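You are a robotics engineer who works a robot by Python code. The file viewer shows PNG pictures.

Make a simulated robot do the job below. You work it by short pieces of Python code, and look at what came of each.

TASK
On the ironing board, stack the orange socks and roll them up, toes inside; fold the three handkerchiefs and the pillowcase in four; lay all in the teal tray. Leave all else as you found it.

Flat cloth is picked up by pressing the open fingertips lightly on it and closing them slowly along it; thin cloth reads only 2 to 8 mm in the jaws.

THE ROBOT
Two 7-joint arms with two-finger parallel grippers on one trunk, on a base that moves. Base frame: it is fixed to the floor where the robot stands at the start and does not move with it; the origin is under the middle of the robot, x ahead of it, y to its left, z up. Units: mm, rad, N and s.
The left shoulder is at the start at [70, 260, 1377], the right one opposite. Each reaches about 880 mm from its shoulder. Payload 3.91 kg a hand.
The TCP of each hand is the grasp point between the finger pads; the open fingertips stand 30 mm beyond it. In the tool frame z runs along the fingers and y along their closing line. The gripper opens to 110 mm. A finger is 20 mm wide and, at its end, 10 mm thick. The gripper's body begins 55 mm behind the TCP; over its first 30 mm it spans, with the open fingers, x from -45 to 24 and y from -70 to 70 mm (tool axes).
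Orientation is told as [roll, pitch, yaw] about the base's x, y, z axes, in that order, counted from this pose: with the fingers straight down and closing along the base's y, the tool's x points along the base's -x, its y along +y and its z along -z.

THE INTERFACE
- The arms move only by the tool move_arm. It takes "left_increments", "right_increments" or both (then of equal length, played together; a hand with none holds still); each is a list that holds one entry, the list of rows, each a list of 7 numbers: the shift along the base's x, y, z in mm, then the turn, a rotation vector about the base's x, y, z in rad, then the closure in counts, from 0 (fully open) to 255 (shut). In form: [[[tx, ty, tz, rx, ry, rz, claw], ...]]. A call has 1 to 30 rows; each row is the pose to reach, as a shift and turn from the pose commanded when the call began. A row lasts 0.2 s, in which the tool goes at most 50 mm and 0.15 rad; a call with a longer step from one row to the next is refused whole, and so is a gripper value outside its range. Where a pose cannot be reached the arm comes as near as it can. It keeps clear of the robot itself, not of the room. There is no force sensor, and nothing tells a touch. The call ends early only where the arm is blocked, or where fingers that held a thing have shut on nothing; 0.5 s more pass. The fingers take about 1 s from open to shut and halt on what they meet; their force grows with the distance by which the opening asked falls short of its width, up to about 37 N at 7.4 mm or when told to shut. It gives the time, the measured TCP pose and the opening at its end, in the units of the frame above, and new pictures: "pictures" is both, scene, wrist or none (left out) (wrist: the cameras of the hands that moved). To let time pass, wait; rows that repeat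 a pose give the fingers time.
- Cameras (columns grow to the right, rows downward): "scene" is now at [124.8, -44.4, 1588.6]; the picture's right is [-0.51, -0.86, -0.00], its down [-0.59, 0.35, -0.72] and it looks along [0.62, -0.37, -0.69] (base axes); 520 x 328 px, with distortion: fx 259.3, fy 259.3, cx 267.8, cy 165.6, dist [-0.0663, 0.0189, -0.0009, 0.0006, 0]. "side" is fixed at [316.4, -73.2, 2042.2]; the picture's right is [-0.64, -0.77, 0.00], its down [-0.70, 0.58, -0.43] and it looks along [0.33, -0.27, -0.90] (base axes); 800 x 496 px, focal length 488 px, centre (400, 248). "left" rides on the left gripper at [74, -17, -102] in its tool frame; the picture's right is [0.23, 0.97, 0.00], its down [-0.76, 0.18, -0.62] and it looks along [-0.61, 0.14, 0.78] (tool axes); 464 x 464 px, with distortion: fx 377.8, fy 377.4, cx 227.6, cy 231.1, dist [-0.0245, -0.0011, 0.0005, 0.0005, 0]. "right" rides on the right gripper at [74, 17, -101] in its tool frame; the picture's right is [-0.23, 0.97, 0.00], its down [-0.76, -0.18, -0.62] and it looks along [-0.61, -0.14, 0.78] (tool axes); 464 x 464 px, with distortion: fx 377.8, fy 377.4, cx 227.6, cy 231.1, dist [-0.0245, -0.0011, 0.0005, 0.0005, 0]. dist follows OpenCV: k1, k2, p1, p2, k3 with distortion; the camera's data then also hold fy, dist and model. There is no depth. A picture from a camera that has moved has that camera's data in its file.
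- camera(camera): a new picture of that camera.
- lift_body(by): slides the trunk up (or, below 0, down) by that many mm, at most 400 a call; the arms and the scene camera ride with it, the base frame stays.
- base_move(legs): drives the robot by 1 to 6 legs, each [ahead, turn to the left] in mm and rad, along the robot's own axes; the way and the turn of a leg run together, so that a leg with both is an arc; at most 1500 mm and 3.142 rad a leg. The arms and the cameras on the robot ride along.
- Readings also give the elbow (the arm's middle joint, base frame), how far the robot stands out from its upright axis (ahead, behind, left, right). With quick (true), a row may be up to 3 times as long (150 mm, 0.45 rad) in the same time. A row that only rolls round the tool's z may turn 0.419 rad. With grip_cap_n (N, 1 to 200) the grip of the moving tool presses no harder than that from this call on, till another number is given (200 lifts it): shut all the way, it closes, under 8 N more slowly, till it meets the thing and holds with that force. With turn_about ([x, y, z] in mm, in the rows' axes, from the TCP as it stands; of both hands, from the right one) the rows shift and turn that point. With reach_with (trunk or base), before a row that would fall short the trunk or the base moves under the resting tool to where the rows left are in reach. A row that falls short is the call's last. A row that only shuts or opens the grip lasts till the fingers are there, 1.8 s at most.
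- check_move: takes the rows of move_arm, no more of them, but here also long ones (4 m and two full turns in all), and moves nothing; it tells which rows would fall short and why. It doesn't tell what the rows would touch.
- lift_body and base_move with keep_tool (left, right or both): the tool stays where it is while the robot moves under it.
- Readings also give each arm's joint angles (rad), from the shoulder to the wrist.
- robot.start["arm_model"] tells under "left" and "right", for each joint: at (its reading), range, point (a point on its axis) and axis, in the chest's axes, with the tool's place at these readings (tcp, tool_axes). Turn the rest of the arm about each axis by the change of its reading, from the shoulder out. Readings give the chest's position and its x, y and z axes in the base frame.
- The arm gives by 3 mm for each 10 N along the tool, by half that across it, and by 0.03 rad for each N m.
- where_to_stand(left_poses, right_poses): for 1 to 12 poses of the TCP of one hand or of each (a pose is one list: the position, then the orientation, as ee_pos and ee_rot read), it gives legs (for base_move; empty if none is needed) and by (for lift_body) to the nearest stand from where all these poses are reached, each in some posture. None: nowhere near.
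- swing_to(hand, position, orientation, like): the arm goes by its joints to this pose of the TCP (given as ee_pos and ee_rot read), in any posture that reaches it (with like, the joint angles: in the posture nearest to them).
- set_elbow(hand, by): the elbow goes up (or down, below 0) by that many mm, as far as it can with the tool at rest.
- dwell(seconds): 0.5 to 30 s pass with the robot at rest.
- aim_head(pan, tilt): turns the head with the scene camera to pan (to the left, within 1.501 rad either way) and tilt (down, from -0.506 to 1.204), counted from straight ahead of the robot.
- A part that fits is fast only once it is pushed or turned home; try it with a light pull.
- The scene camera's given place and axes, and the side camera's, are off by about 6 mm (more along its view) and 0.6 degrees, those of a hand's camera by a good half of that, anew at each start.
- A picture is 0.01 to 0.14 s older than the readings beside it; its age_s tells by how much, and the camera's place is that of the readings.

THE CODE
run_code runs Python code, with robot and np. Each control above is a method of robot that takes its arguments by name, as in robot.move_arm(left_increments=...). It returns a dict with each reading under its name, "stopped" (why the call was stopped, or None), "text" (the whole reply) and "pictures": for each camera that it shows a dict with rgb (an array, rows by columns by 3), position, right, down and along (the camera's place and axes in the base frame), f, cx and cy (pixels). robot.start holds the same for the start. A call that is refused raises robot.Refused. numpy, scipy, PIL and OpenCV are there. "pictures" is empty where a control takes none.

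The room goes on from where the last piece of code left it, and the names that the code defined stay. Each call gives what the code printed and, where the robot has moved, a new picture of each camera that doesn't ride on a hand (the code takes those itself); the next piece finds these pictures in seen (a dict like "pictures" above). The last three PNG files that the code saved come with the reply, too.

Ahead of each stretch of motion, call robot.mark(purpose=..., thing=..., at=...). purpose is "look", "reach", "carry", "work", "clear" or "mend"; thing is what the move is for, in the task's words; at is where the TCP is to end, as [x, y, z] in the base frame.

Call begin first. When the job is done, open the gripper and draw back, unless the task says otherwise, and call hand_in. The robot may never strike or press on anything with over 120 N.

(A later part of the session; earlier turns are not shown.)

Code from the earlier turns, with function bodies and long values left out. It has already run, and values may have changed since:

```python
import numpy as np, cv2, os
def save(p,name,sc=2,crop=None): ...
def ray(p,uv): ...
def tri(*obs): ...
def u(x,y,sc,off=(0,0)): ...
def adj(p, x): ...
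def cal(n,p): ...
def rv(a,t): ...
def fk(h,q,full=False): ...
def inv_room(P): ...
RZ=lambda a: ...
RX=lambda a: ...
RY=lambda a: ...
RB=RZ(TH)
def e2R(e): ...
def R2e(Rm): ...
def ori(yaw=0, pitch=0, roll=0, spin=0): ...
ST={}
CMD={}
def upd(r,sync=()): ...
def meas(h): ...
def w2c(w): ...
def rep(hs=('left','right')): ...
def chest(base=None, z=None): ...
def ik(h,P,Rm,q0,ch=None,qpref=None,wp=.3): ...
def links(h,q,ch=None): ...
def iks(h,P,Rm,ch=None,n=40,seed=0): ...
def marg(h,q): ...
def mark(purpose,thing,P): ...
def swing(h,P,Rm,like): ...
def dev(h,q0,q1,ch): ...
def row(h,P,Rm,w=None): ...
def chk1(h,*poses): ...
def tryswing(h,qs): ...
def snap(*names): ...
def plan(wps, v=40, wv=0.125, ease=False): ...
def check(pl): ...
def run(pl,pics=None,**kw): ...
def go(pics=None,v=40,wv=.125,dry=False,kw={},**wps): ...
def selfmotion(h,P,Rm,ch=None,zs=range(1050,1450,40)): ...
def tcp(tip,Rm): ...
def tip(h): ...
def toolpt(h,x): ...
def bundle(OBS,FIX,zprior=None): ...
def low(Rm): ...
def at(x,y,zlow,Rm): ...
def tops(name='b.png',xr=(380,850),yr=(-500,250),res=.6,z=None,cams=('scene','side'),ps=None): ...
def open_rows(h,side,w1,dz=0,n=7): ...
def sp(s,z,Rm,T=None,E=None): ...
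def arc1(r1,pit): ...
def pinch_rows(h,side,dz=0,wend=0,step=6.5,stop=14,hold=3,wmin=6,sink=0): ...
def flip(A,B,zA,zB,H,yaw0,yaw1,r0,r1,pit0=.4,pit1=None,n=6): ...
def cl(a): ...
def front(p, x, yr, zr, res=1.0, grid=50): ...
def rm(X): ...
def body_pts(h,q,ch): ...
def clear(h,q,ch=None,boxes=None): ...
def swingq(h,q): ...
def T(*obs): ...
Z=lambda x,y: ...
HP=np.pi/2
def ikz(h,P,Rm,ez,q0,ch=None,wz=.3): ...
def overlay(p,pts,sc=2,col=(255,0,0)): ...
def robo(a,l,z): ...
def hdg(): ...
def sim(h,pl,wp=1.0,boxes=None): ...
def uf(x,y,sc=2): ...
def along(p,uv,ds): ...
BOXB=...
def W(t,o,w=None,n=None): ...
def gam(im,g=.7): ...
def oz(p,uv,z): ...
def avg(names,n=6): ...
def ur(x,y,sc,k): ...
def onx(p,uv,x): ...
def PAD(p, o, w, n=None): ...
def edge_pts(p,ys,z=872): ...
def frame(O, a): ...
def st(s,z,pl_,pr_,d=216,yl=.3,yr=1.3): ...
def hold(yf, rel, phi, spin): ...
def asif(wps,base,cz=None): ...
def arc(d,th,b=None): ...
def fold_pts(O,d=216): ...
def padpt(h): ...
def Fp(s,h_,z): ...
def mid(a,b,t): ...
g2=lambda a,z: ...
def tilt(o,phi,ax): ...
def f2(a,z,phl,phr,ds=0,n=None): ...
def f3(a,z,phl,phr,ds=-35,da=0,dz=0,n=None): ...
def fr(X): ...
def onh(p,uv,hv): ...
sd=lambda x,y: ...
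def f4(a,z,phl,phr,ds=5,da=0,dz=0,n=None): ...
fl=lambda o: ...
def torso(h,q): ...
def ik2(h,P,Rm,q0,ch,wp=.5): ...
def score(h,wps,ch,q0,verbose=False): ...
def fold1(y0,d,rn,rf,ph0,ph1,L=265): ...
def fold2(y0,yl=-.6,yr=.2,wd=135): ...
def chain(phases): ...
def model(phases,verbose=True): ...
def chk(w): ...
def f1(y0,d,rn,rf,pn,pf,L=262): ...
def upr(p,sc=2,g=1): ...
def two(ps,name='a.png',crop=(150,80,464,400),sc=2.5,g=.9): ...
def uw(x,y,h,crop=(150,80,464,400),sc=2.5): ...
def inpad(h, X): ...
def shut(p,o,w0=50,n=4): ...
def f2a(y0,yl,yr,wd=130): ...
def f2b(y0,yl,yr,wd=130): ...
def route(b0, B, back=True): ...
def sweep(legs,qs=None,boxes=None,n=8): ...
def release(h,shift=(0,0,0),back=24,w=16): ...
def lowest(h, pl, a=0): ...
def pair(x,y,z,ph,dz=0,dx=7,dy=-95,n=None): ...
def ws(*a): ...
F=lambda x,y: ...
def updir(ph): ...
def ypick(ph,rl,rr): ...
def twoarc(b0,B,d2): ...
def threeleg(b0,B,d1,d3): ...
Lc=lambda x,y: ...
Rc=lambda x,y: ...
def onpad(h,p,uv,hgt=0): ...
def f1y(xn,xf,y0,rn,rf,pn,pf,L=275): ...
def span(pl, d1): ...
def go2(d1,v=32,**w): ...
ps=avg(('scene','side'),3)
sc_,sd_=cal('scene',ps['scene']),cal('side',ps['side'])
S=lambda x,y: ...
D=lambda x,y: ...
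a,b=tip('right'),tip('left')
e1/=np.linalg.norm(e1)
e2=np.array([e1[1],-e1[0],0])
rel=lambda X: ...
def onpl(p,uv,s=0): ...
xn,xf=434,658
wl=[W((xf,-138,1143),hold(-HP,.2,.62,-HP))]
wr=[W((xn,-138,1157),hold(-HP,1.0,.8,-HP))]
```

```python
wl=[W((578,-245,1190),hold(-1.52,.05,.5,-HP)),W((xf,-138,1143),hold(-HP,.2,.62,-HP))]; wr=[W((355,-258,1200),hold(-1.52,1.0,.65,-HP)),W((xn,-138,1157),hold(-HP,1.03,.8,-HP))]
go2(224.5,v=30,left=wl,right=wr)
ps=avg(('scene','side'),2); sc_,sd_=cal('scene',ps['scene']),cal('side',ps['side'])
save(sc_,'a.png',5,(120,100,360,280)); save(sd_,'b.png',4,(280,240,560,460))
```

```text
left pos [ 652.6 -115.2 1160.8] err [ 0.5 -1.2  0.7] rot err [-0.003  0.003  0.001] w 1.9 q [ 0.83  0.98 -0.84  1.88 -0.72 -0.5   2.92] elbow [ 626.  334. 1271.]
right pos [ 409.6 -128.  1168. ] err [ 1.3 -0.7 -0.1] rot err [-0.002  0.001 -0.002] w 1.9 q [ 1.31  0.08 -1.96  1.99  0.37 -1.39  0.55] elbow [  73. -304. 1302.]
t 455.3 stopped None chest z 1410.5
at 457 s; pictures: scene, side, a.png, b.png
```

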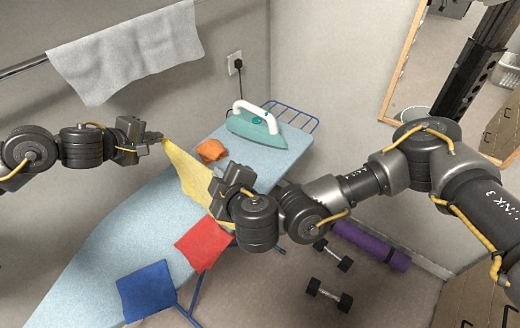

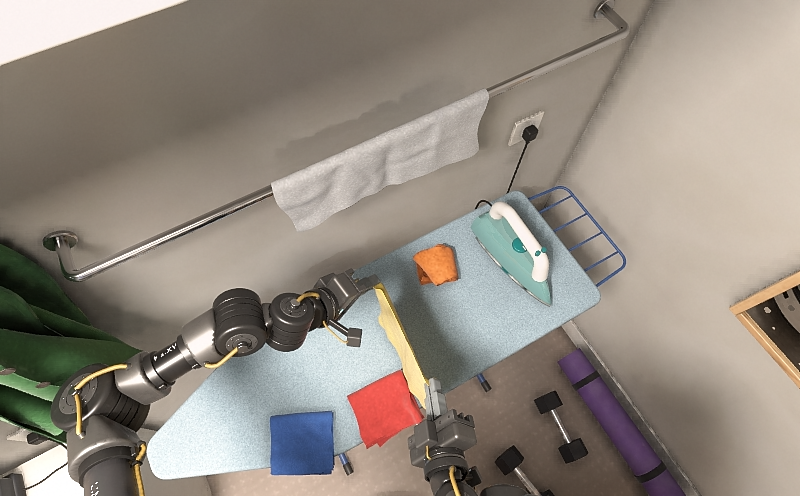

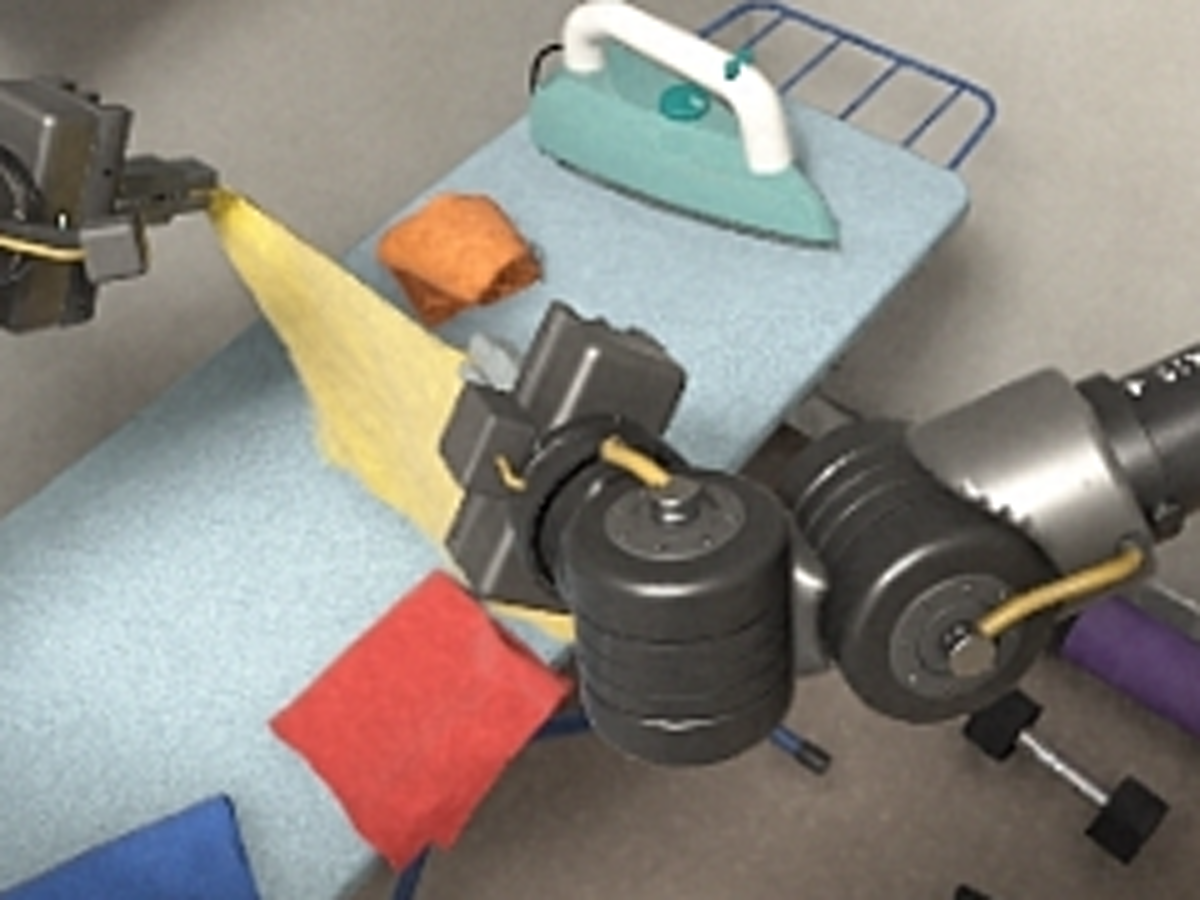

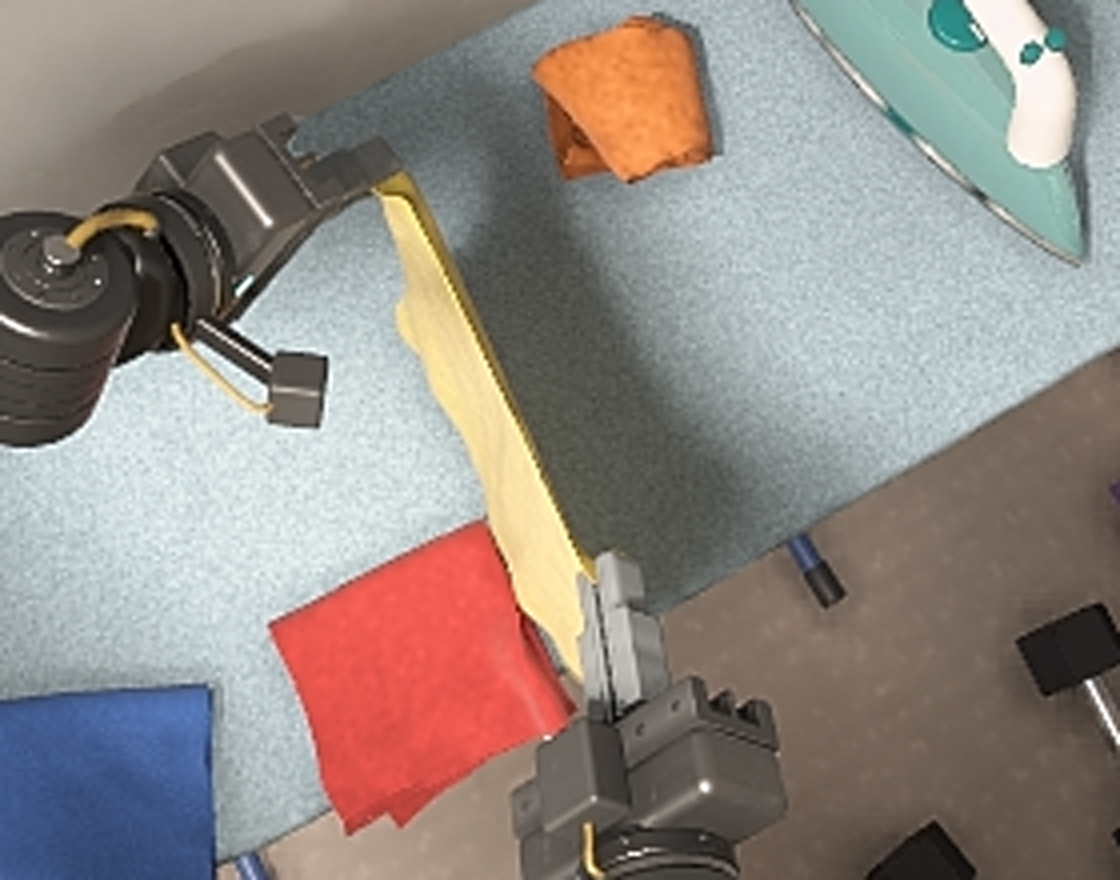

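```python
S=lambda x,y:(sc_,u(x,y,5,(120,100))); D=lambda x,y:(sd_,u(x,y,4,(280,240)))
print('far',T(S(322,458),D(397,322)),'mid',T(S(487,603),D(517,605)))
wl=[W((xf,-156,1124),hold(-HP,.18,.62,-HP),None,2),W((xf,-226,1068),hold(-HP,.12,.62,-HP),None,3),W((xf,-322,992),hold(-HP,.03,.65,-HP),None,5)]
wr=[W((xn,-156,1138),hold(-HP,1.0,.8,-HP)),W((xn,-228,1080),hold(-HP,.92,.78,-HP)),W((xn,-325,1002),hold(-HP,.8,.7,-HP))]
pl=go(left=wl,right=wr,dry=True); sim('left',pl,boxes=BOXB); sim('right',pl,boxes=BOXB);
```

```text
far (array([ 655.3, -135.6,  891.7]), [1.8, 1.8]) mid (array([ 470.5, -116.4,  919.1]), [1.6, 1.6])
10 rows: every row is in reach
left model end q [ 0.87  0.25 -0.41  0.7  -0.72 -0.31  1.93] err 0.0 clear {'board': 80, 'iron': 118, 'rail': 95, 'wall': 153, 'coat': -30, 'side': 561, 'plug': 329} elbow [ 519.  109. 1195.]
right model end q [ 0.96  0.23 -1.7   1.44  0.32 -0.94  0.23] err 0.0 clear {'board': 90, 'iron': 124, 'rail': 382, 'wall': 425, 'coat': 452, 'side': 538, 'plug': 474} elbow [  -7. -290. 1191.]
at 457 s; pictures: scene, side
```

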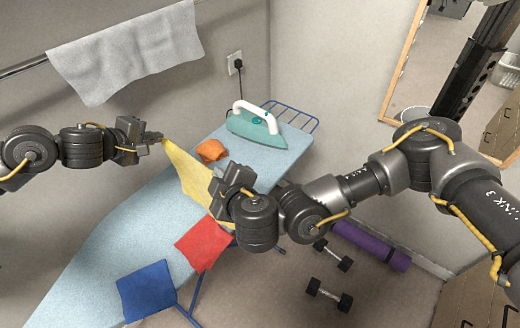

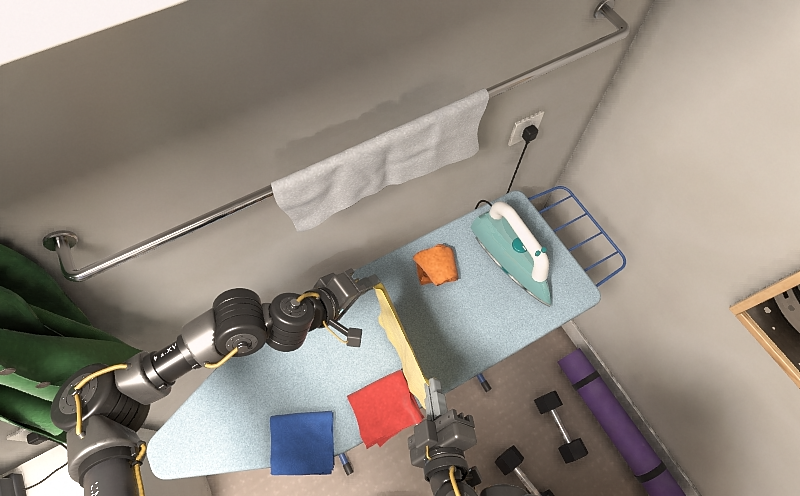

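```python
xn,xf=444,668
wl=[W((xf,-146,1139),hold(-HP,.2,.62,-HP),None,2),W((xf,-156,1127),hold(-HP,.18,.62,-HP),None,1),W((xf,-224,1071),hold(-HP,.12,.62,-HP),None,3),W((xf,-320,992),hold(-HP,.03,.65,-HP),None,5)]
wr=[W((xn,-146,1151),hold(-HP,1.02,.8,-HP)),W((xn,-156,1139),hold(-HP,1.0,.8,-HP)),W((xn,-226,1081),hold(-HP,.92,.78,-HP)),W((xn,-323,1001),hold(-HP,.8,.7,-HP))]
mark('work','yellow handkerchief',wr[-1][0])
go(left=wl,right=wr)
ps=avg(('scene','side'),3); sc_,sd_=cal('scene',ps['scene']),cal('side',ps['side'])
tops('a.png',(380,720),(-380,-60),.45,ps=ps)
```

```text
left pos [ 667.8 -297.  1010.5] err [ 0.7 -0.9  0.4] rot err [-0.001  0.001  0.002] w 1.9 q [ 1.01  0.38 -1.02  0.73 -0.55 -0.03  2.41] elbow [ 554.  116. 1231.]
right pos [ 423.3 -308.  1013.8] err [ 0.9 -1.  -0.7] rot err [ 0.002 -0.002 -0.003] w 1.9 q [ 1.11  0.18 -1.91  1.41  0.22 -0.97  0.54] elbow [  25. -302. 1233.]
t 460.8 stopped None chest z 1410.5
at 461 s; pictures: scene, side, a.png
```

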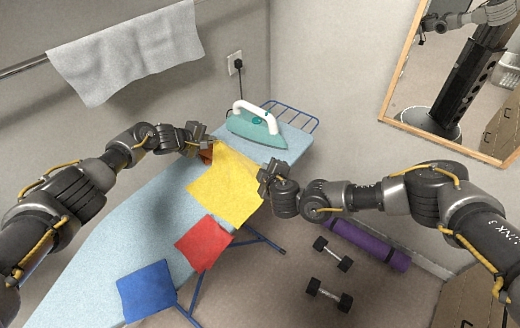

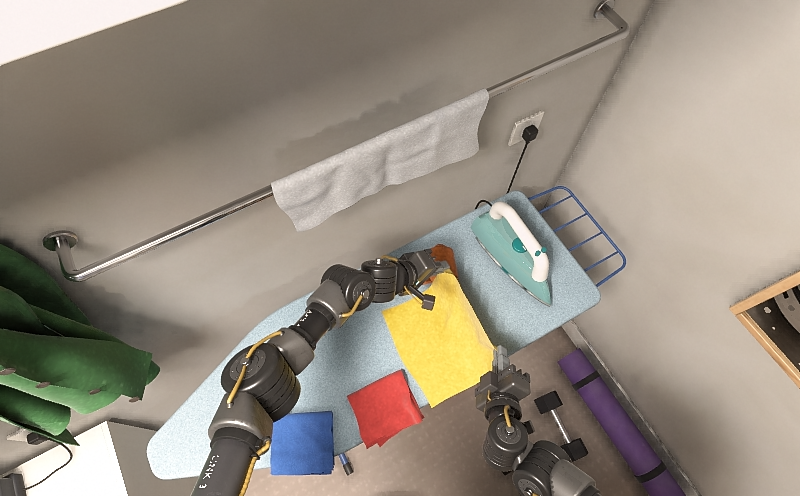

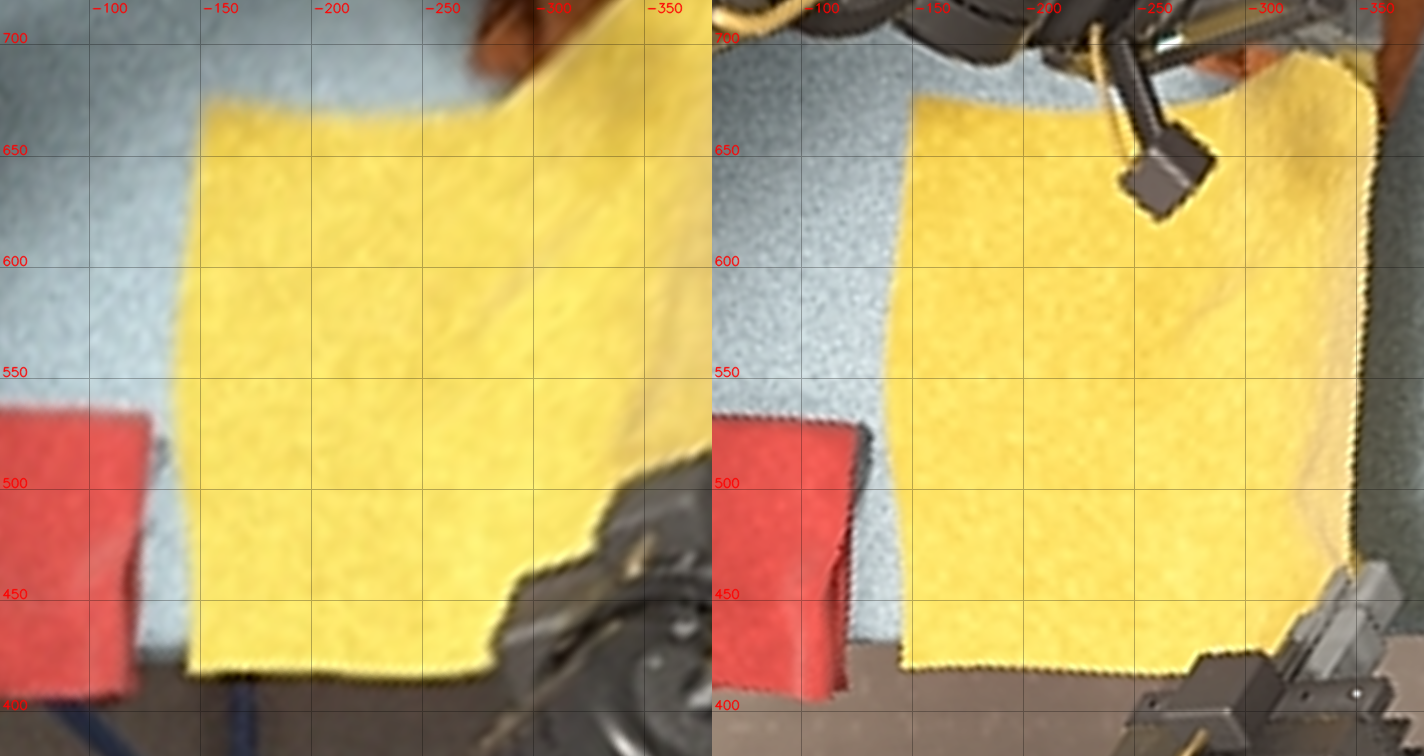

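```python
wl=[W((662,-284,983),hold(-HP,.02,.65,-HP),None,2),W((655,-227,952),hold(-HP,0,.65,-HP),None,3),W((651,-189,911),hold(-HP,-.05,.65,-HP),None,3),W((650,-171,894),hold(-HP,-.1,.65,-HP),None,3)]
wr=[W((437,-283,988),hold(-HP,.8,.66,-HP)),W((430,-223,956),hold(-HP,.8,.6,-HP)),W((426,-182,913),hold(-HP,.8,.55,-HP)),W((425,-162,895),hold(-HP,.78,.52,-HP))]
pl=go(left=wl,right=wr,dry=True); sim('left',pl,boxes=BOXB); sim('right',pl,boxes=BOXB); print(lowest('left',pl),lowest('right',pl))
```

```text
11 rows: every row is in reach
left model end q [ 0.59  0.5  -0.47  0.9  -0.8  -0.02  1.99] err 0.0 clear {'board': -10, 'iron': 138, 'rail': 175, 'wall': 130, 'coat': 85, 'side': 581, 'plug': 343} elbow [ 534.  233. 1145.]
right model end q [ 0.49 -0.13 -1.74  1.02  1.04 -0.72 -0.47] err 0.0 clear {'board': -1, 'iron': 143, 'rail': 451, 'wall': 419, 'coat': 471, 'side': 556, 'plug': 483} elbow [  21. -100. 1080.]
[983, 978, 970, 959, 947, 933, 917, 905, 897, 890, 886] [None, None, None, None, None, None, None, None, None, None, None]
at 461 s; pictures: scene, side
```

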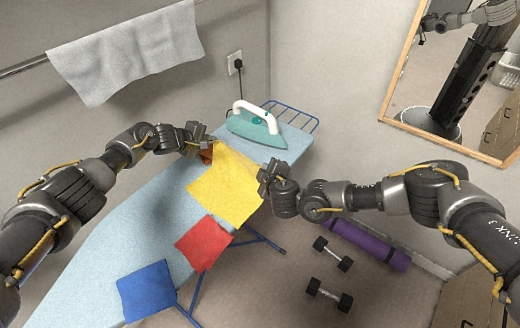

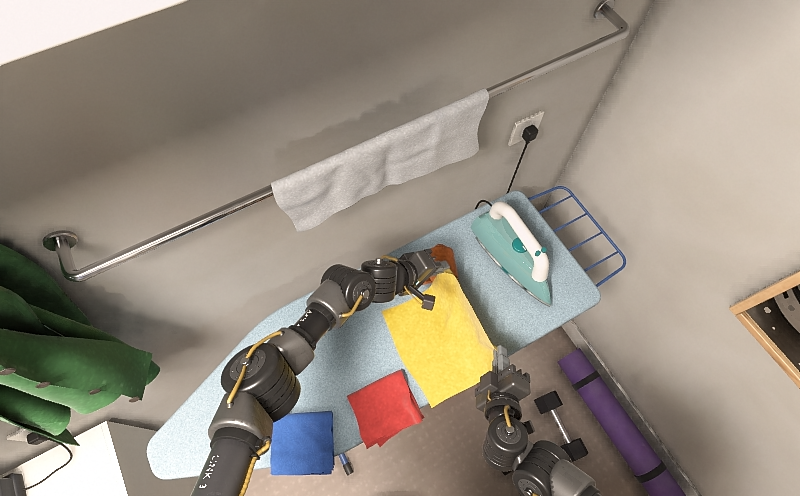

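```python
mark('work','yellow handkerchief',wr[-1][0])
go(left=wl,right=wr)
ps=avg(('scene','side','left','right'),3); sc_,sd_=cal('scene',ps['scene']),cal('side',ps['side'])
tops('a.png',(380,720),(-380,-60),.45,ps=ps); two(ps,'b.png',(150,110,464,400))
```

```text
left pos [ 654.3 -147.7  912. ] err [ 1.3 -0.4 -0.1] rot err [-0.002 -0.002  0.001] w 1.9 q [ 0.7   0.64 -0.99  1.   -0.5   0.16  2.36] elbow [ 569.  246. 1178.]
right pos [ 405.2 -144.3  905.1] err [ 1.3 -0.8 -0.5] rot err [ 0.001 -0.005 -0.   ] w 1.9 q [ 0.92 -0.21 -2.47  1.13  0.7  -1.3   0.49] elbow [ 101. -172. 1168.]
t 463.4 stopped None chest z 1410.6
at 464 s; pictures: scene, side, a.png, b.png
```

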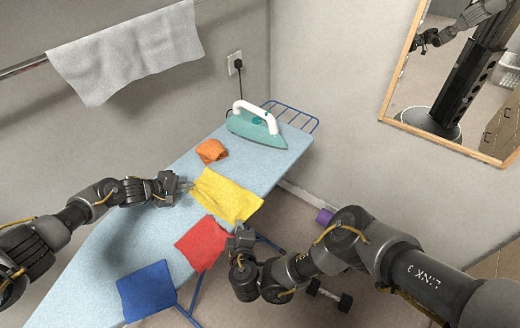

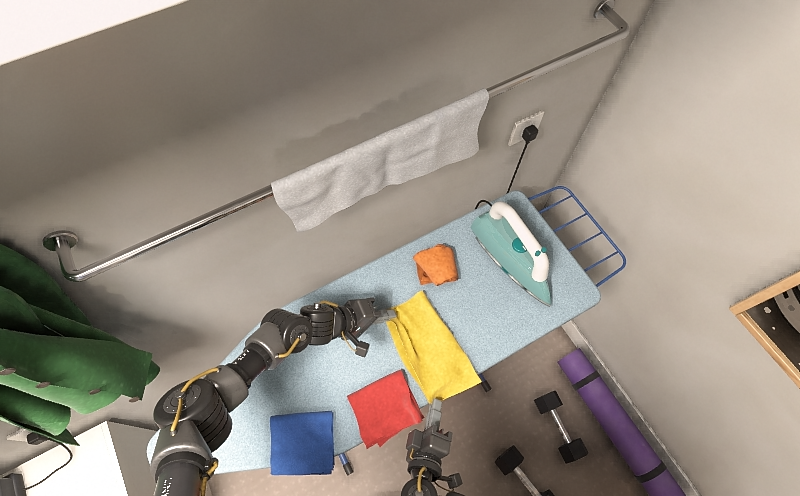

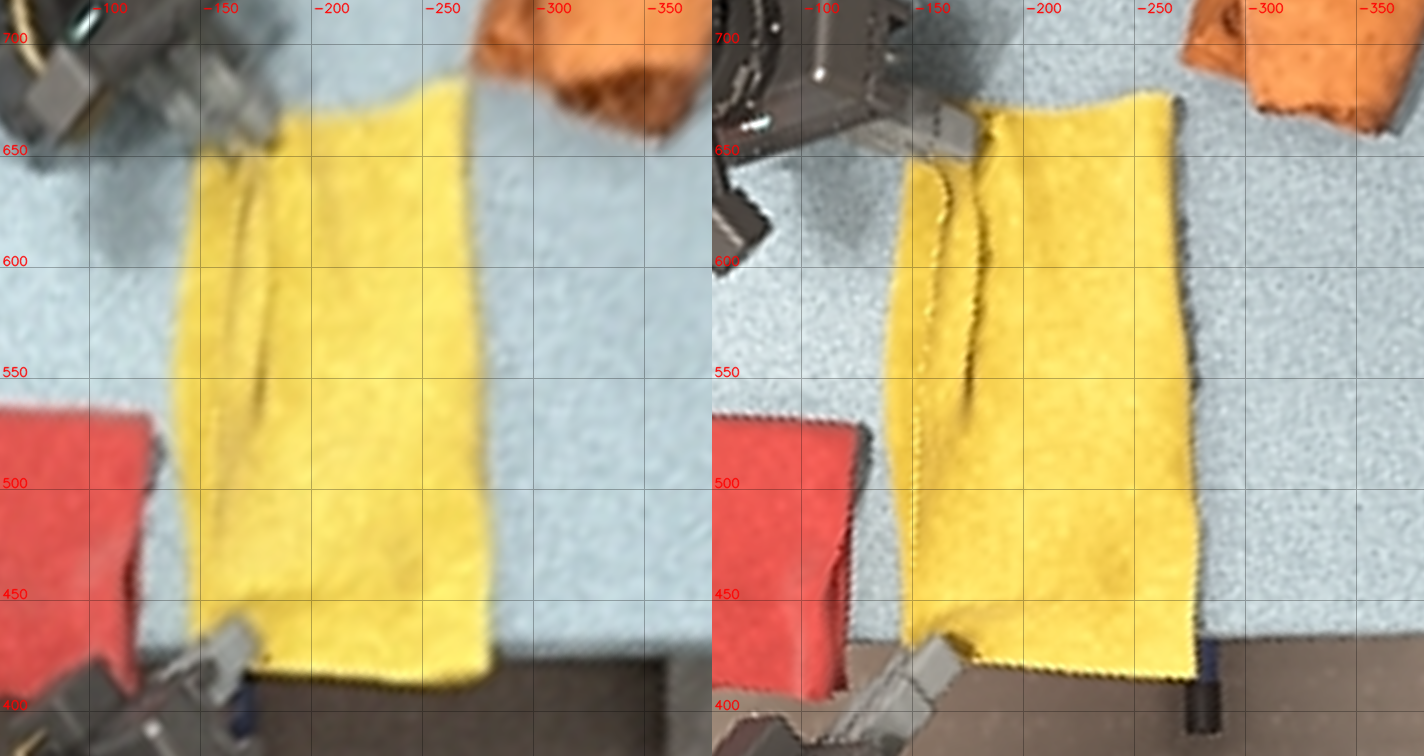

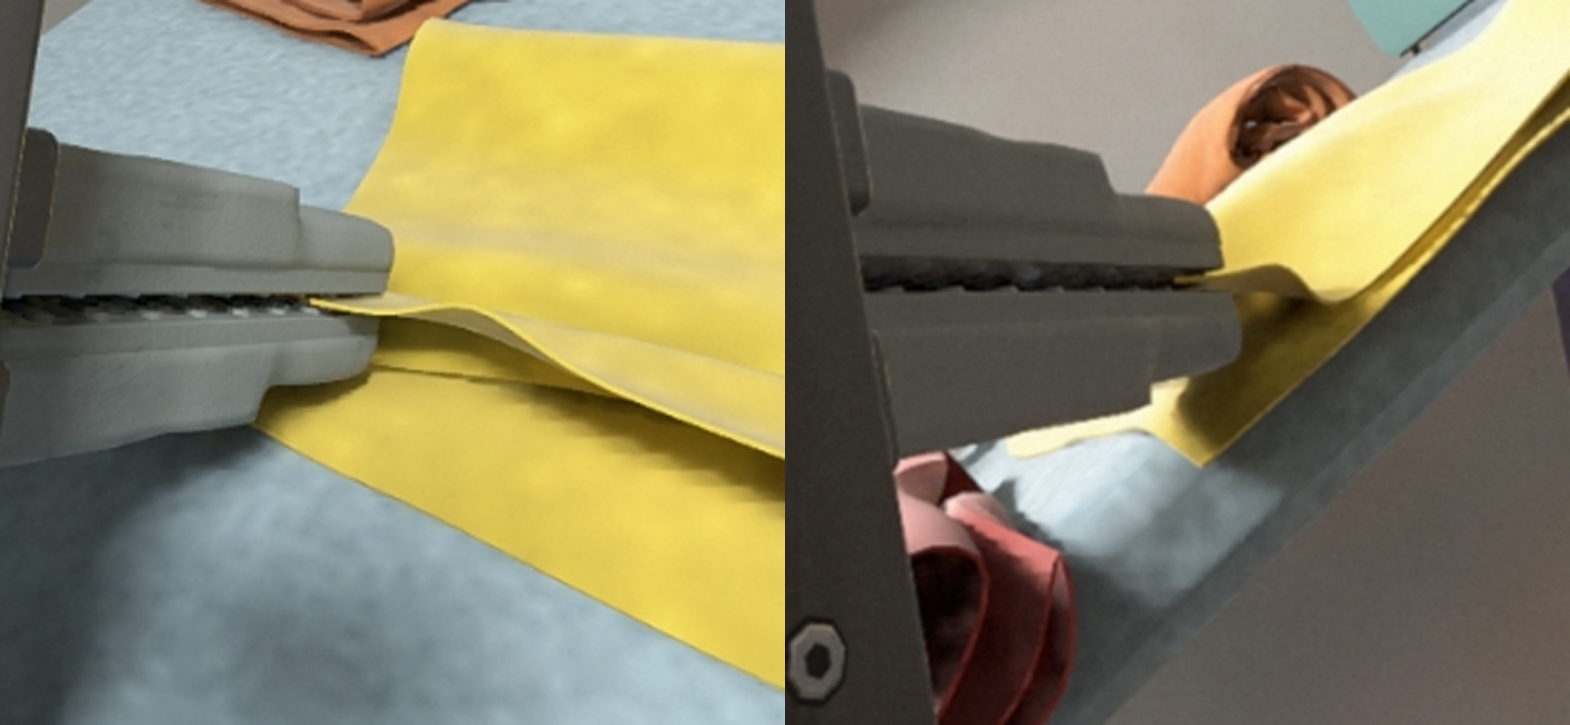

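```python
oL_,oR_=CMD['left'][1],CMD['right'][1]; pL,pR=padpt('left')+[1,12,3],padpt('right')+[-1,1,0]
wl=[PAD(pL,oL_,0,2),PAD(pL,oL_,16,2),PAD(pL-26*fl(oL_),oL_,16,2)]; wr=[PAD(pR,oR_,0,2),PAD(pR,oR_,16,2),PAD(pR-22*fl(oR_),oR_,16,2)]
mark('clear','yellow handkerchief',wr[-1][0])
go(left=wl,right=wr)
ps=avg(('scene','side','left','right'),3); sc_,sd_=cal('scene',ps['scene']),cal('side',ps['side'])
tops('a.png',(380,720),(-380,-60),.45,ps=ps); two(ps,'b.png',(150,110,464,400))
```

```text
left pos [ 658.1 -115.3  920.5] err [ 0.9 -1.6 -0.1] rot err [-0.002 -0.002  0.001] w 15.5 q [ 0.64  0.72 -0.95  1.12 -0.5   0.14  2.38] elbow [ 576.  283. 1181.]
right pos [ 387.4 -131.4  911.3] err [ 1.1  0.  -0.4] rot err [ 0.    -0.001  0.001] w 15.9 q [ 0.95 -0.22 -2.55  1.22  0.78 -1.39  0.48] elbow [ 107. -175. 1176.]
t 466.1 stopped None chest z 1410.6
at 466 s; pictures: scene, side, a.png, b.png
```

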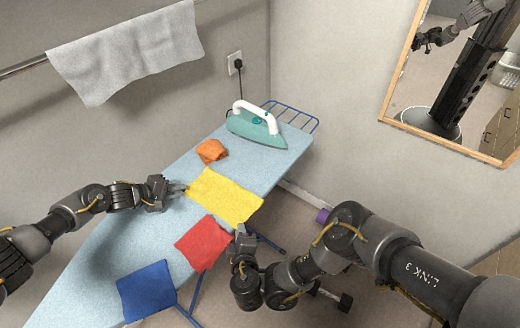

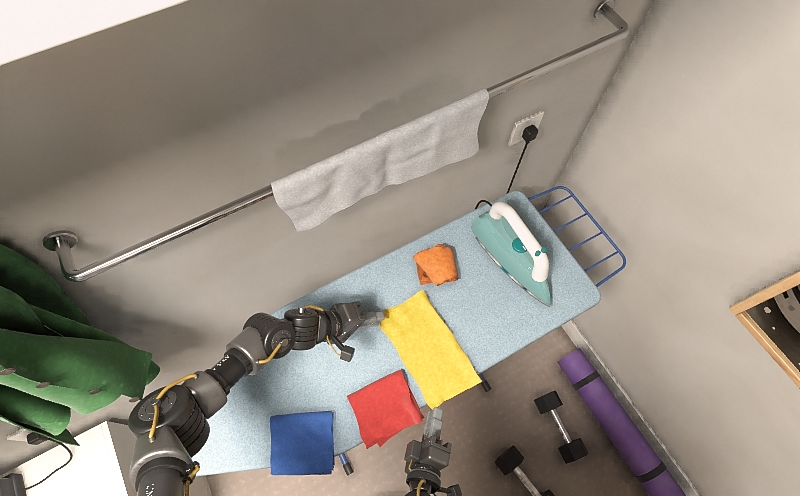

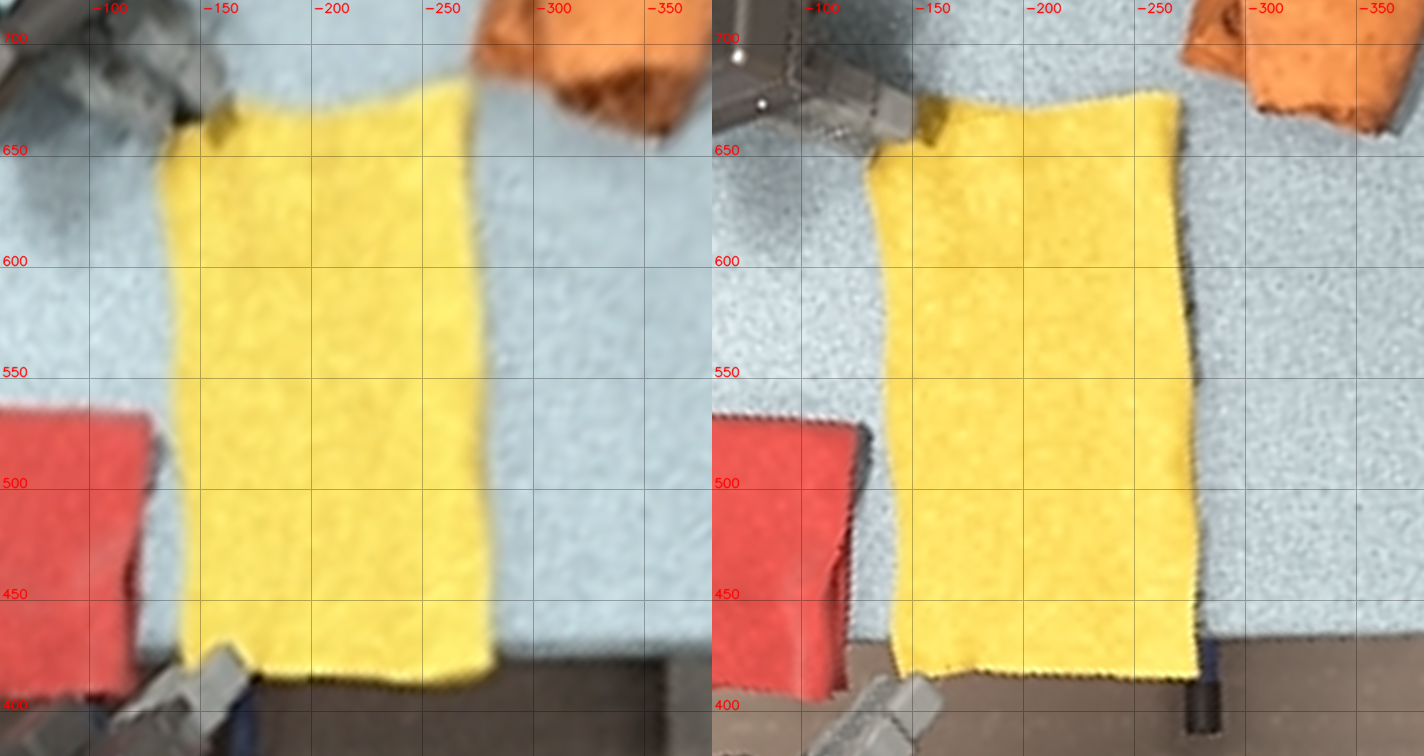

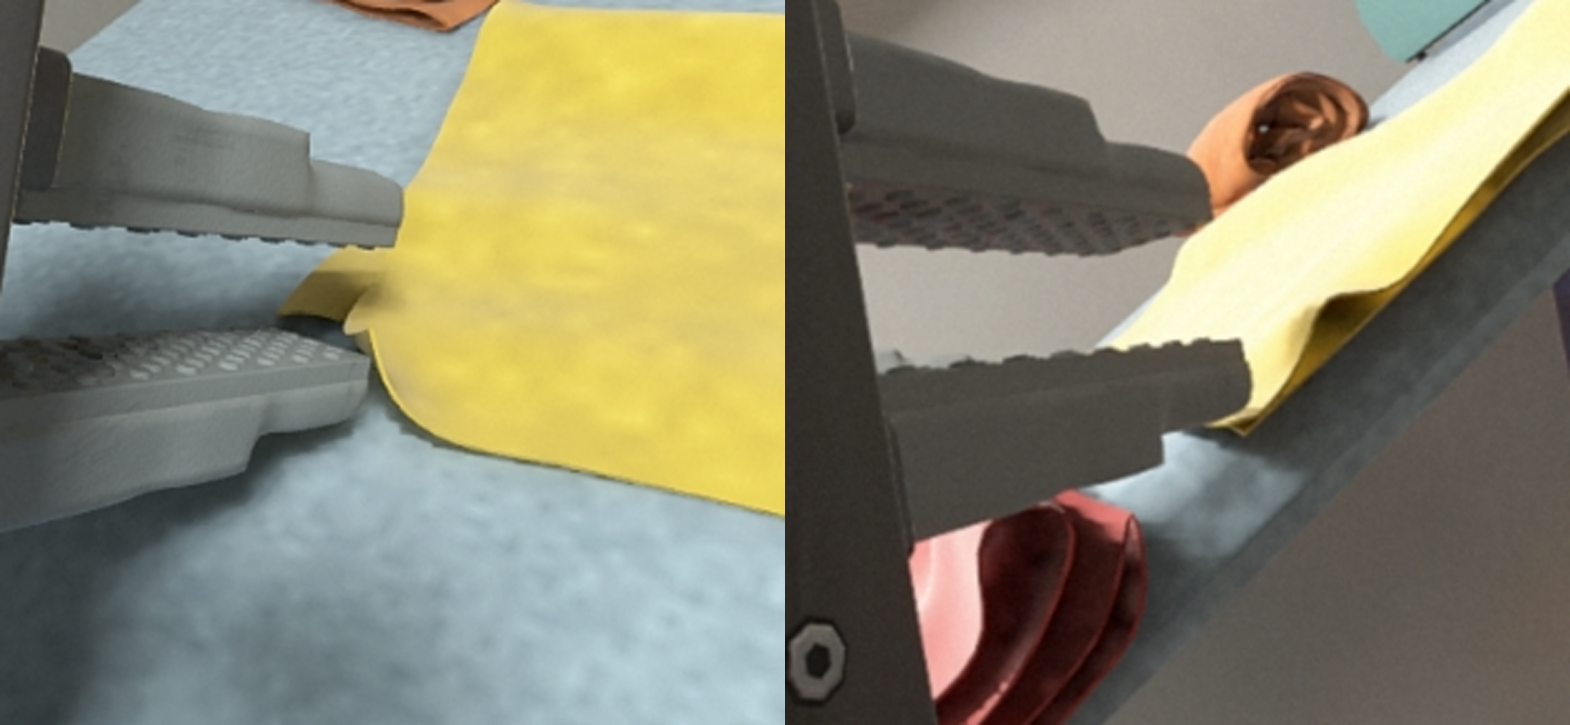

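```python
c,_=chest(); b0=(c[0],c[1],hdg()); cz=ST['chest position'][2]
YL,YR=-.9,-.15; o2L=hold(0,YL,0,-HP); o2R=hold(0,YR,.1,-HP)
wl=[W((600,-118,955),hold(-1.45,-.05,.6,-HP),22),W((440,-120,960),hold(-1.1,0,.3,-HP),28),PAD((396,-130,866),o2L,32)]
wr=[W((392,-180,900),mid(CMD['right'][1],o2R,.35),22),W((385,-252,892),mid(CMD['right'][1],o2R,.85),28),PAD((390,-260,866),o2R,36)]
pl=go(left=wl,right=wr,dry=True); print(lowest('left',pl))
def pair(x,y,z,ph,dz=0,dx=7,dy=-102,n=None):
    return W((x,y,z),hold(0,YL,ph,-HP),None,n),W((x+dx*np.cos(ph),y+dy,z+dz),hold(0,YR,max(ph,.1),-HP),None,n)
g=ws(pair(424,-164,882,0),pair(432,-164,930,.1),pair(458,-164,1040,.25),pair(440,-175,1145,.3))
drape=ws(pair(372,-327,1135,.3),pair(370,-327,1096,.3),pair(457,-327,1089,.33),pair(549,-327,995,.45),pair(492,-327,957,.33),pair(424,-327,893,.15))
for d,t in ((100,-.1),(130,-.2)):
    B3=arc(d,t,b0); ph=[(b0,cz,{'left':wl+g['left'],'right':wr+g['right']}),(B3,cz,drape)]; model(ph); print(chk(chain(ph)))
```

```text
11 rows: every row is in reach
[918, 936, 943, 939, 934, 929, 924, 918, None, None, None]
left
  base [ 21.17 199.58  -0.93]
     [ 600. -118.  955.] [ 0.32  0.75 -0.6   1.63 -0.47 -0.29  2.43] m 0.57 elb [ 538.  356. 1146.] board 42 coat 41
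     [ 440. -120.  960.] [-0.08  0.33 -0.78  1.87  0.59 -0.41  1.72] m 0.64 elb [ 348.  368. 1045.] board 40 coat 237
     [ 396. -130.  882.] [-0.09 -0.02 -0.76  1.19  0.85  0.35  1.83] m -0.22 elb [ 241.  291. 1032.] board 27 coat 311
     [ 424. -164.  882.] [ 0.03 -0.03 -0.81  1.07  0.89  0.3   1.93] m 0.08 elb [ 266.  253. 1034.] board 0 iron 301
     [ 432. -164.  930.] [-0.    0.06 -0.83  1.41  0.84  0.05  1.84] m 0.23 elb [ 284.  286. 1031.] board 9 iron 299
     [ 458. -164. 1040.] [ 0.02  0.14 -0.79  1.89  0.84 -0.39  1.67] m 0.49 elb [ 314.  297. 1033.] board 100 coat 274
     [ 440. -175. 1145.] [ 0.09 -0.03 -0.77  2.16  1.02 -0.65  1.26] m 0.22 elb [ 279.  235. 1037.] board 158 iron 301
  base [ 77.18 116.79  -1.03]
     [ 372. -327. 1135.] [ 0.23 -0.17 -1.12  1.92  1.46 -0.46  1.23] m 0.0 elb [ 308.   60. 1056.] board 155 iron 194
     [ 370. -327. 1096.] [ 0.24 -0.11 -1.19  1.81  1.46 -0.45  1.41] m 0.01 elb [ 328.   69. 1052.] board 140 iron 184
     [ 457. -327. 1089.] [ 0.17 -0.01 -0.88  1.88  1.13 -0.53  1.49] m 0.34 elb [ 354.  105. 1042.] board 119 iron 140
     [ 549. -327.  995.] [ 0.19  0.2  -0.77  1.65  0.78 -0.53  2.08] m 0.6 elb [ 431.  139. 1047.] board 64 iron 131
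     [ 492. -327.  957.] [ 0.14  0.07 -0.83  1.48  0.89 -0.29  1.97] m 0.47 elb [ 376.  132. 1038.] board 19 iron 131
     [ 424. -327.  893.] [ 0.23 -0.08 -1.17  0.91  1.19 -0.1   2.21] m 0.27 elb [ 335.   78. 1049.] board 3 iron 143
right
  base [ 21.17 199.58  -0.93]
     [ 392. -180.  900.] [ 0.76 -0.02 -2.32  1.15  1.16 -0.85 -0.22] m 0.24 elb [  25. -190. 1121.] board 34 iron 283
     [ 385. -252.  892.] [ 0.71  0.18 -2.07  0.98  0.92 -0.17 -0.32] m 0.43 elb [ -36. -224. 1115.] board 41 iron 224
     [ 392. -260.  884.] [ 0.64  0.17 -1.85  0.85  0.79  0.12 -0.44] m 0.35 elb [ -42. -209. 1102.] board 33 iron 216
     [ 431. -266.  882.] [ 0.6   0.05 -1.63  0.66  0.63  0.28 -0.53] m 0.21 elb [  -7. -177. 1097.] board -5 iron 197
     [ 439. -266.  930.] [ 0.65  0.17 -1.58  0.99  0.54  0.11 -0.65] m 0.45 elb [ -35. -217. 1110.] board 9 iron 195
     [ 465. -266. 1040.] [ 0.83  0.3  -1.49  1.46  0.23 -0.36 -0.67] m 0.7 elb [ -44. -282. 1163.] board 121 iron 191
     [ 447. -277. 1145.] [ 0.98  0.41 -1.37  1.75 -0.05 -0.6  -0.5 ] m 0.68 elb [ -61. -327. 1215.] board 226 iron 204
  base [ 77.18 116.79  -1.03]
     [ 379. -429. 1135.] [ 0.95  0.62 -1.33  1.82 -0.12 -0.37 -0.49] m 0.69 elb [-138. -409. 1228.] board 225 iron 137
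     [ 377. -429. 1096.] [ 0.87  0.6  -1.32  1.75 -0.07 -0.31 -0.58] m 0.76 elb [-139. -395. 1204.] board 189 iron 123
     [ 464. -429. 1089.] [ 0.94  0.38 -1.34  1.5  -0.12 -0.31 -0.57] m 0.78 elb [ -50. -390. 1203.] board 171 iron 50
     [ 555. -429.  995.] [ 0.96  0.01 -1.4   0.86 -0.14 -0.1  -0.63] m 0.36 elb [  75. -332. 1198.] board 79 iron 13
     [ 499. -429.  957.] [ 0.81  0.14 -1.38  0.96  0.03  0.02 -0.73] m 0.43 elb [  17. -327. 1154.] board 39 iron 26
     [ 431. -429.  893.] [ 0.63  0.13 -1.3   0.72  0.21  0.44 -0.81] m 0.26 elb [  -8. -284. 1108.] board -1 iron 55
left hand would fall short: row 8, 9 (row 8: the arm would meet the robot's body; short by 20.0 mm and 0.017 rad; the last pose is in reach with the trunk moved by -200.0 mm; with reach_with the robot looks for a place from which the rows are in reach)
left
  base [ 21.17 199.58  -0.93]
     [ 600. -118.  955.] [ 0.32  0.75 -0.6   1.63 -0.47 -0.29  2.43] m 0.57 elb [ 538.  356. 1146.] board 42 coat 41
     [ 440. -120.  960.] [-0.08  0.33 -0.78  1.87  0.59 -0.41  1.72] m 0.64 elb [ 348.  368. 1045.] board 40 coat 237
     [ 396. -130.  882.] [-0.09 -0.02 -0.76  1.19  0.85  0.35  1.83] m -0.22 elb [ 241.  291. 1032.] board 27 coat 311
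     [ 424. -164.  882.] [ 0.03 -0.03 -0.81  1.07  0.89  0.3   1.93] m 0.08 elb [ 266.  253. 1034.] board 0 iron 301
     [ 432. -164.  930.] [-0.    0.06 -0.83  1.41  0.84  0.05  1.84] m 0.23 elb [ 284.  286. 1031.] board 9 iron 299
     [ 458. -164. 1040.] [ 0.02  0.14 -0.79  1.89  0.84 -0.39  1.67] m 0.49 elb [ 314.  297. 1033.] board 100 coat 274
     [ 440. -175. 1145.] [ 0.09 -0.03 -0.77  2.16  1.02 -0.65  1.26] m 0.22 elb [ 279.  235. 1037.] board 158 iron 301
  base [88.43 88.59 -1.13]
     [ 372. -327. 1135.] [ 0.09 -0.16 -1.05  2.09  1.46 -0.34  1.1 ] m -0.27 elb [ 297.   57. 1044.] board 152 iron 194
     [ 370. -327. 1096.] [ 0.09 -0.09 -1.1   1.97  1.46 -0.33  1.28] m -0.24 elb [ 319.   67. 1039.] board 135 iron 184
     [ 457. -327. 1089.] [ 0.02 -0.   -0.79  2.06  1.15 -0.46  1.38] m 0.12 elb [ 346.  101. 1033.] board 115 iron 140
     [ 549. -327.  995.] [ 0.02  0.23 -0.64  1.82  0.82 -0.5   1.98] m 0.63 elb [ 431.  137. 1039.] board 64 iron 131
     [ 492. -327.  957.] [-0.03  0.1  -0.7   1.64  0.9  -0.24  1.88] m 0.44 elb [ 375.  132. 1032.] board 19 iron 131
     [ 424. -327.  893.] [ 0.05 -0.03 -0.94  1.15  1.15  0.03  2.03] m -0.03 elb [ 337.   87. 1035.] board 3 iron 143
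right
  base [ 21.17 199.58  -0.93]
     [ 392. -180.  900.] [ 0.76 -0.02 -2.32  1.15  1.16 -0.85 -0.22] m 0.24 elb [  25. -190. 1121.] board 34 iron 283
     [ 385. -252.  892.] [ 0.71  0.18 -2.07  0.98  0.92 -0.17 -0.32] m 0.43 elb [ -36. -224. 1115.] board 41 iron 224
     [ 392. -260.  884.] [ 0.64  0.17 -1.85  0.85  0.79  0.12 -0.44] m 0.35 elb [ -42. -209. 1102.] board 33 iron 216
     [ 431. -266.  882.] [ 0.6   0.05 -1.63  0.66  0.63  0.28 -0.53] m 0.21 elb [  -7. -177. 1097.] board -5 iron 197
     [ 439. -266.  930.] [ 0.65  0.17 -1.58  0.99  0.54  0.11 -0.65] m 0.45 elb [ -35. -217. 1110.] board 9 iron 195
     [ 465. -266. 1040.] [ 0.83  0.3  -1.49  1.46  0.23 -0.36 -0.67] m 0.7 elb [ -44. -282. 1163.] board 121 iron 191
     [ 447. -277. 1145.] [ 0.98  0.41 -1.37  1.75 -0.05 -0.6  -0.5 ] m 0.68 elb [ -61. -327. 1215.] board 226 iron 204
  base [88.43 88.59 -1.13]
     [ 379. -429. 1135.] [ 0.96  0.52 -1.36  1.83 -0.15 -0.4  -0.52] m 0.69 elb [-139. -412. 1217.] board 225 iron 137
     [ 377. -429. 1096.] [ 0.87  0.5  -1.35  1.76 -0.1  -0.33 -0.61] m 0.76 elb [-140. -396. 1193.] board 189 iron 123
     [ 464. -429. 1089.] [ 1.02  0.28 -1.51  1.5  -0.05 -0.33 -0.51] m 0.68 elb [ -48. -406. 1217.] board 171 iron 50
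     [ 555. -429.  995.] [ 0.97 -0.09 -1.51  0.86 -0.11 -0.11 -0.58] m 0.31 elb [  75. -339. 1202.] board 79 iron 13
     [ 499. -429.  957.] [ 0.82  0.05 -1.48  0.95  0.05  0.   -0.7 ] m 0.42 elb [  16. -334. 1155.] board 39 iron 26
     [ 431. -429.  893.] [ 0.63  0.06 -1.39  0.72  0.23  0.42 -0.81] m 0.26 elb [ -11. -289. 1107.] board -1 iron 55
left hand would fall short: row 8 (row 8: the arm would meet the robot's body; short by 11.0 mm and 0.035 rad; the last pose is in reach with the trunk moved by -150.0 mm; with reach_with the robot looks for a place from which the rows are in reach)
at 466 s; pictures: scene, side
```

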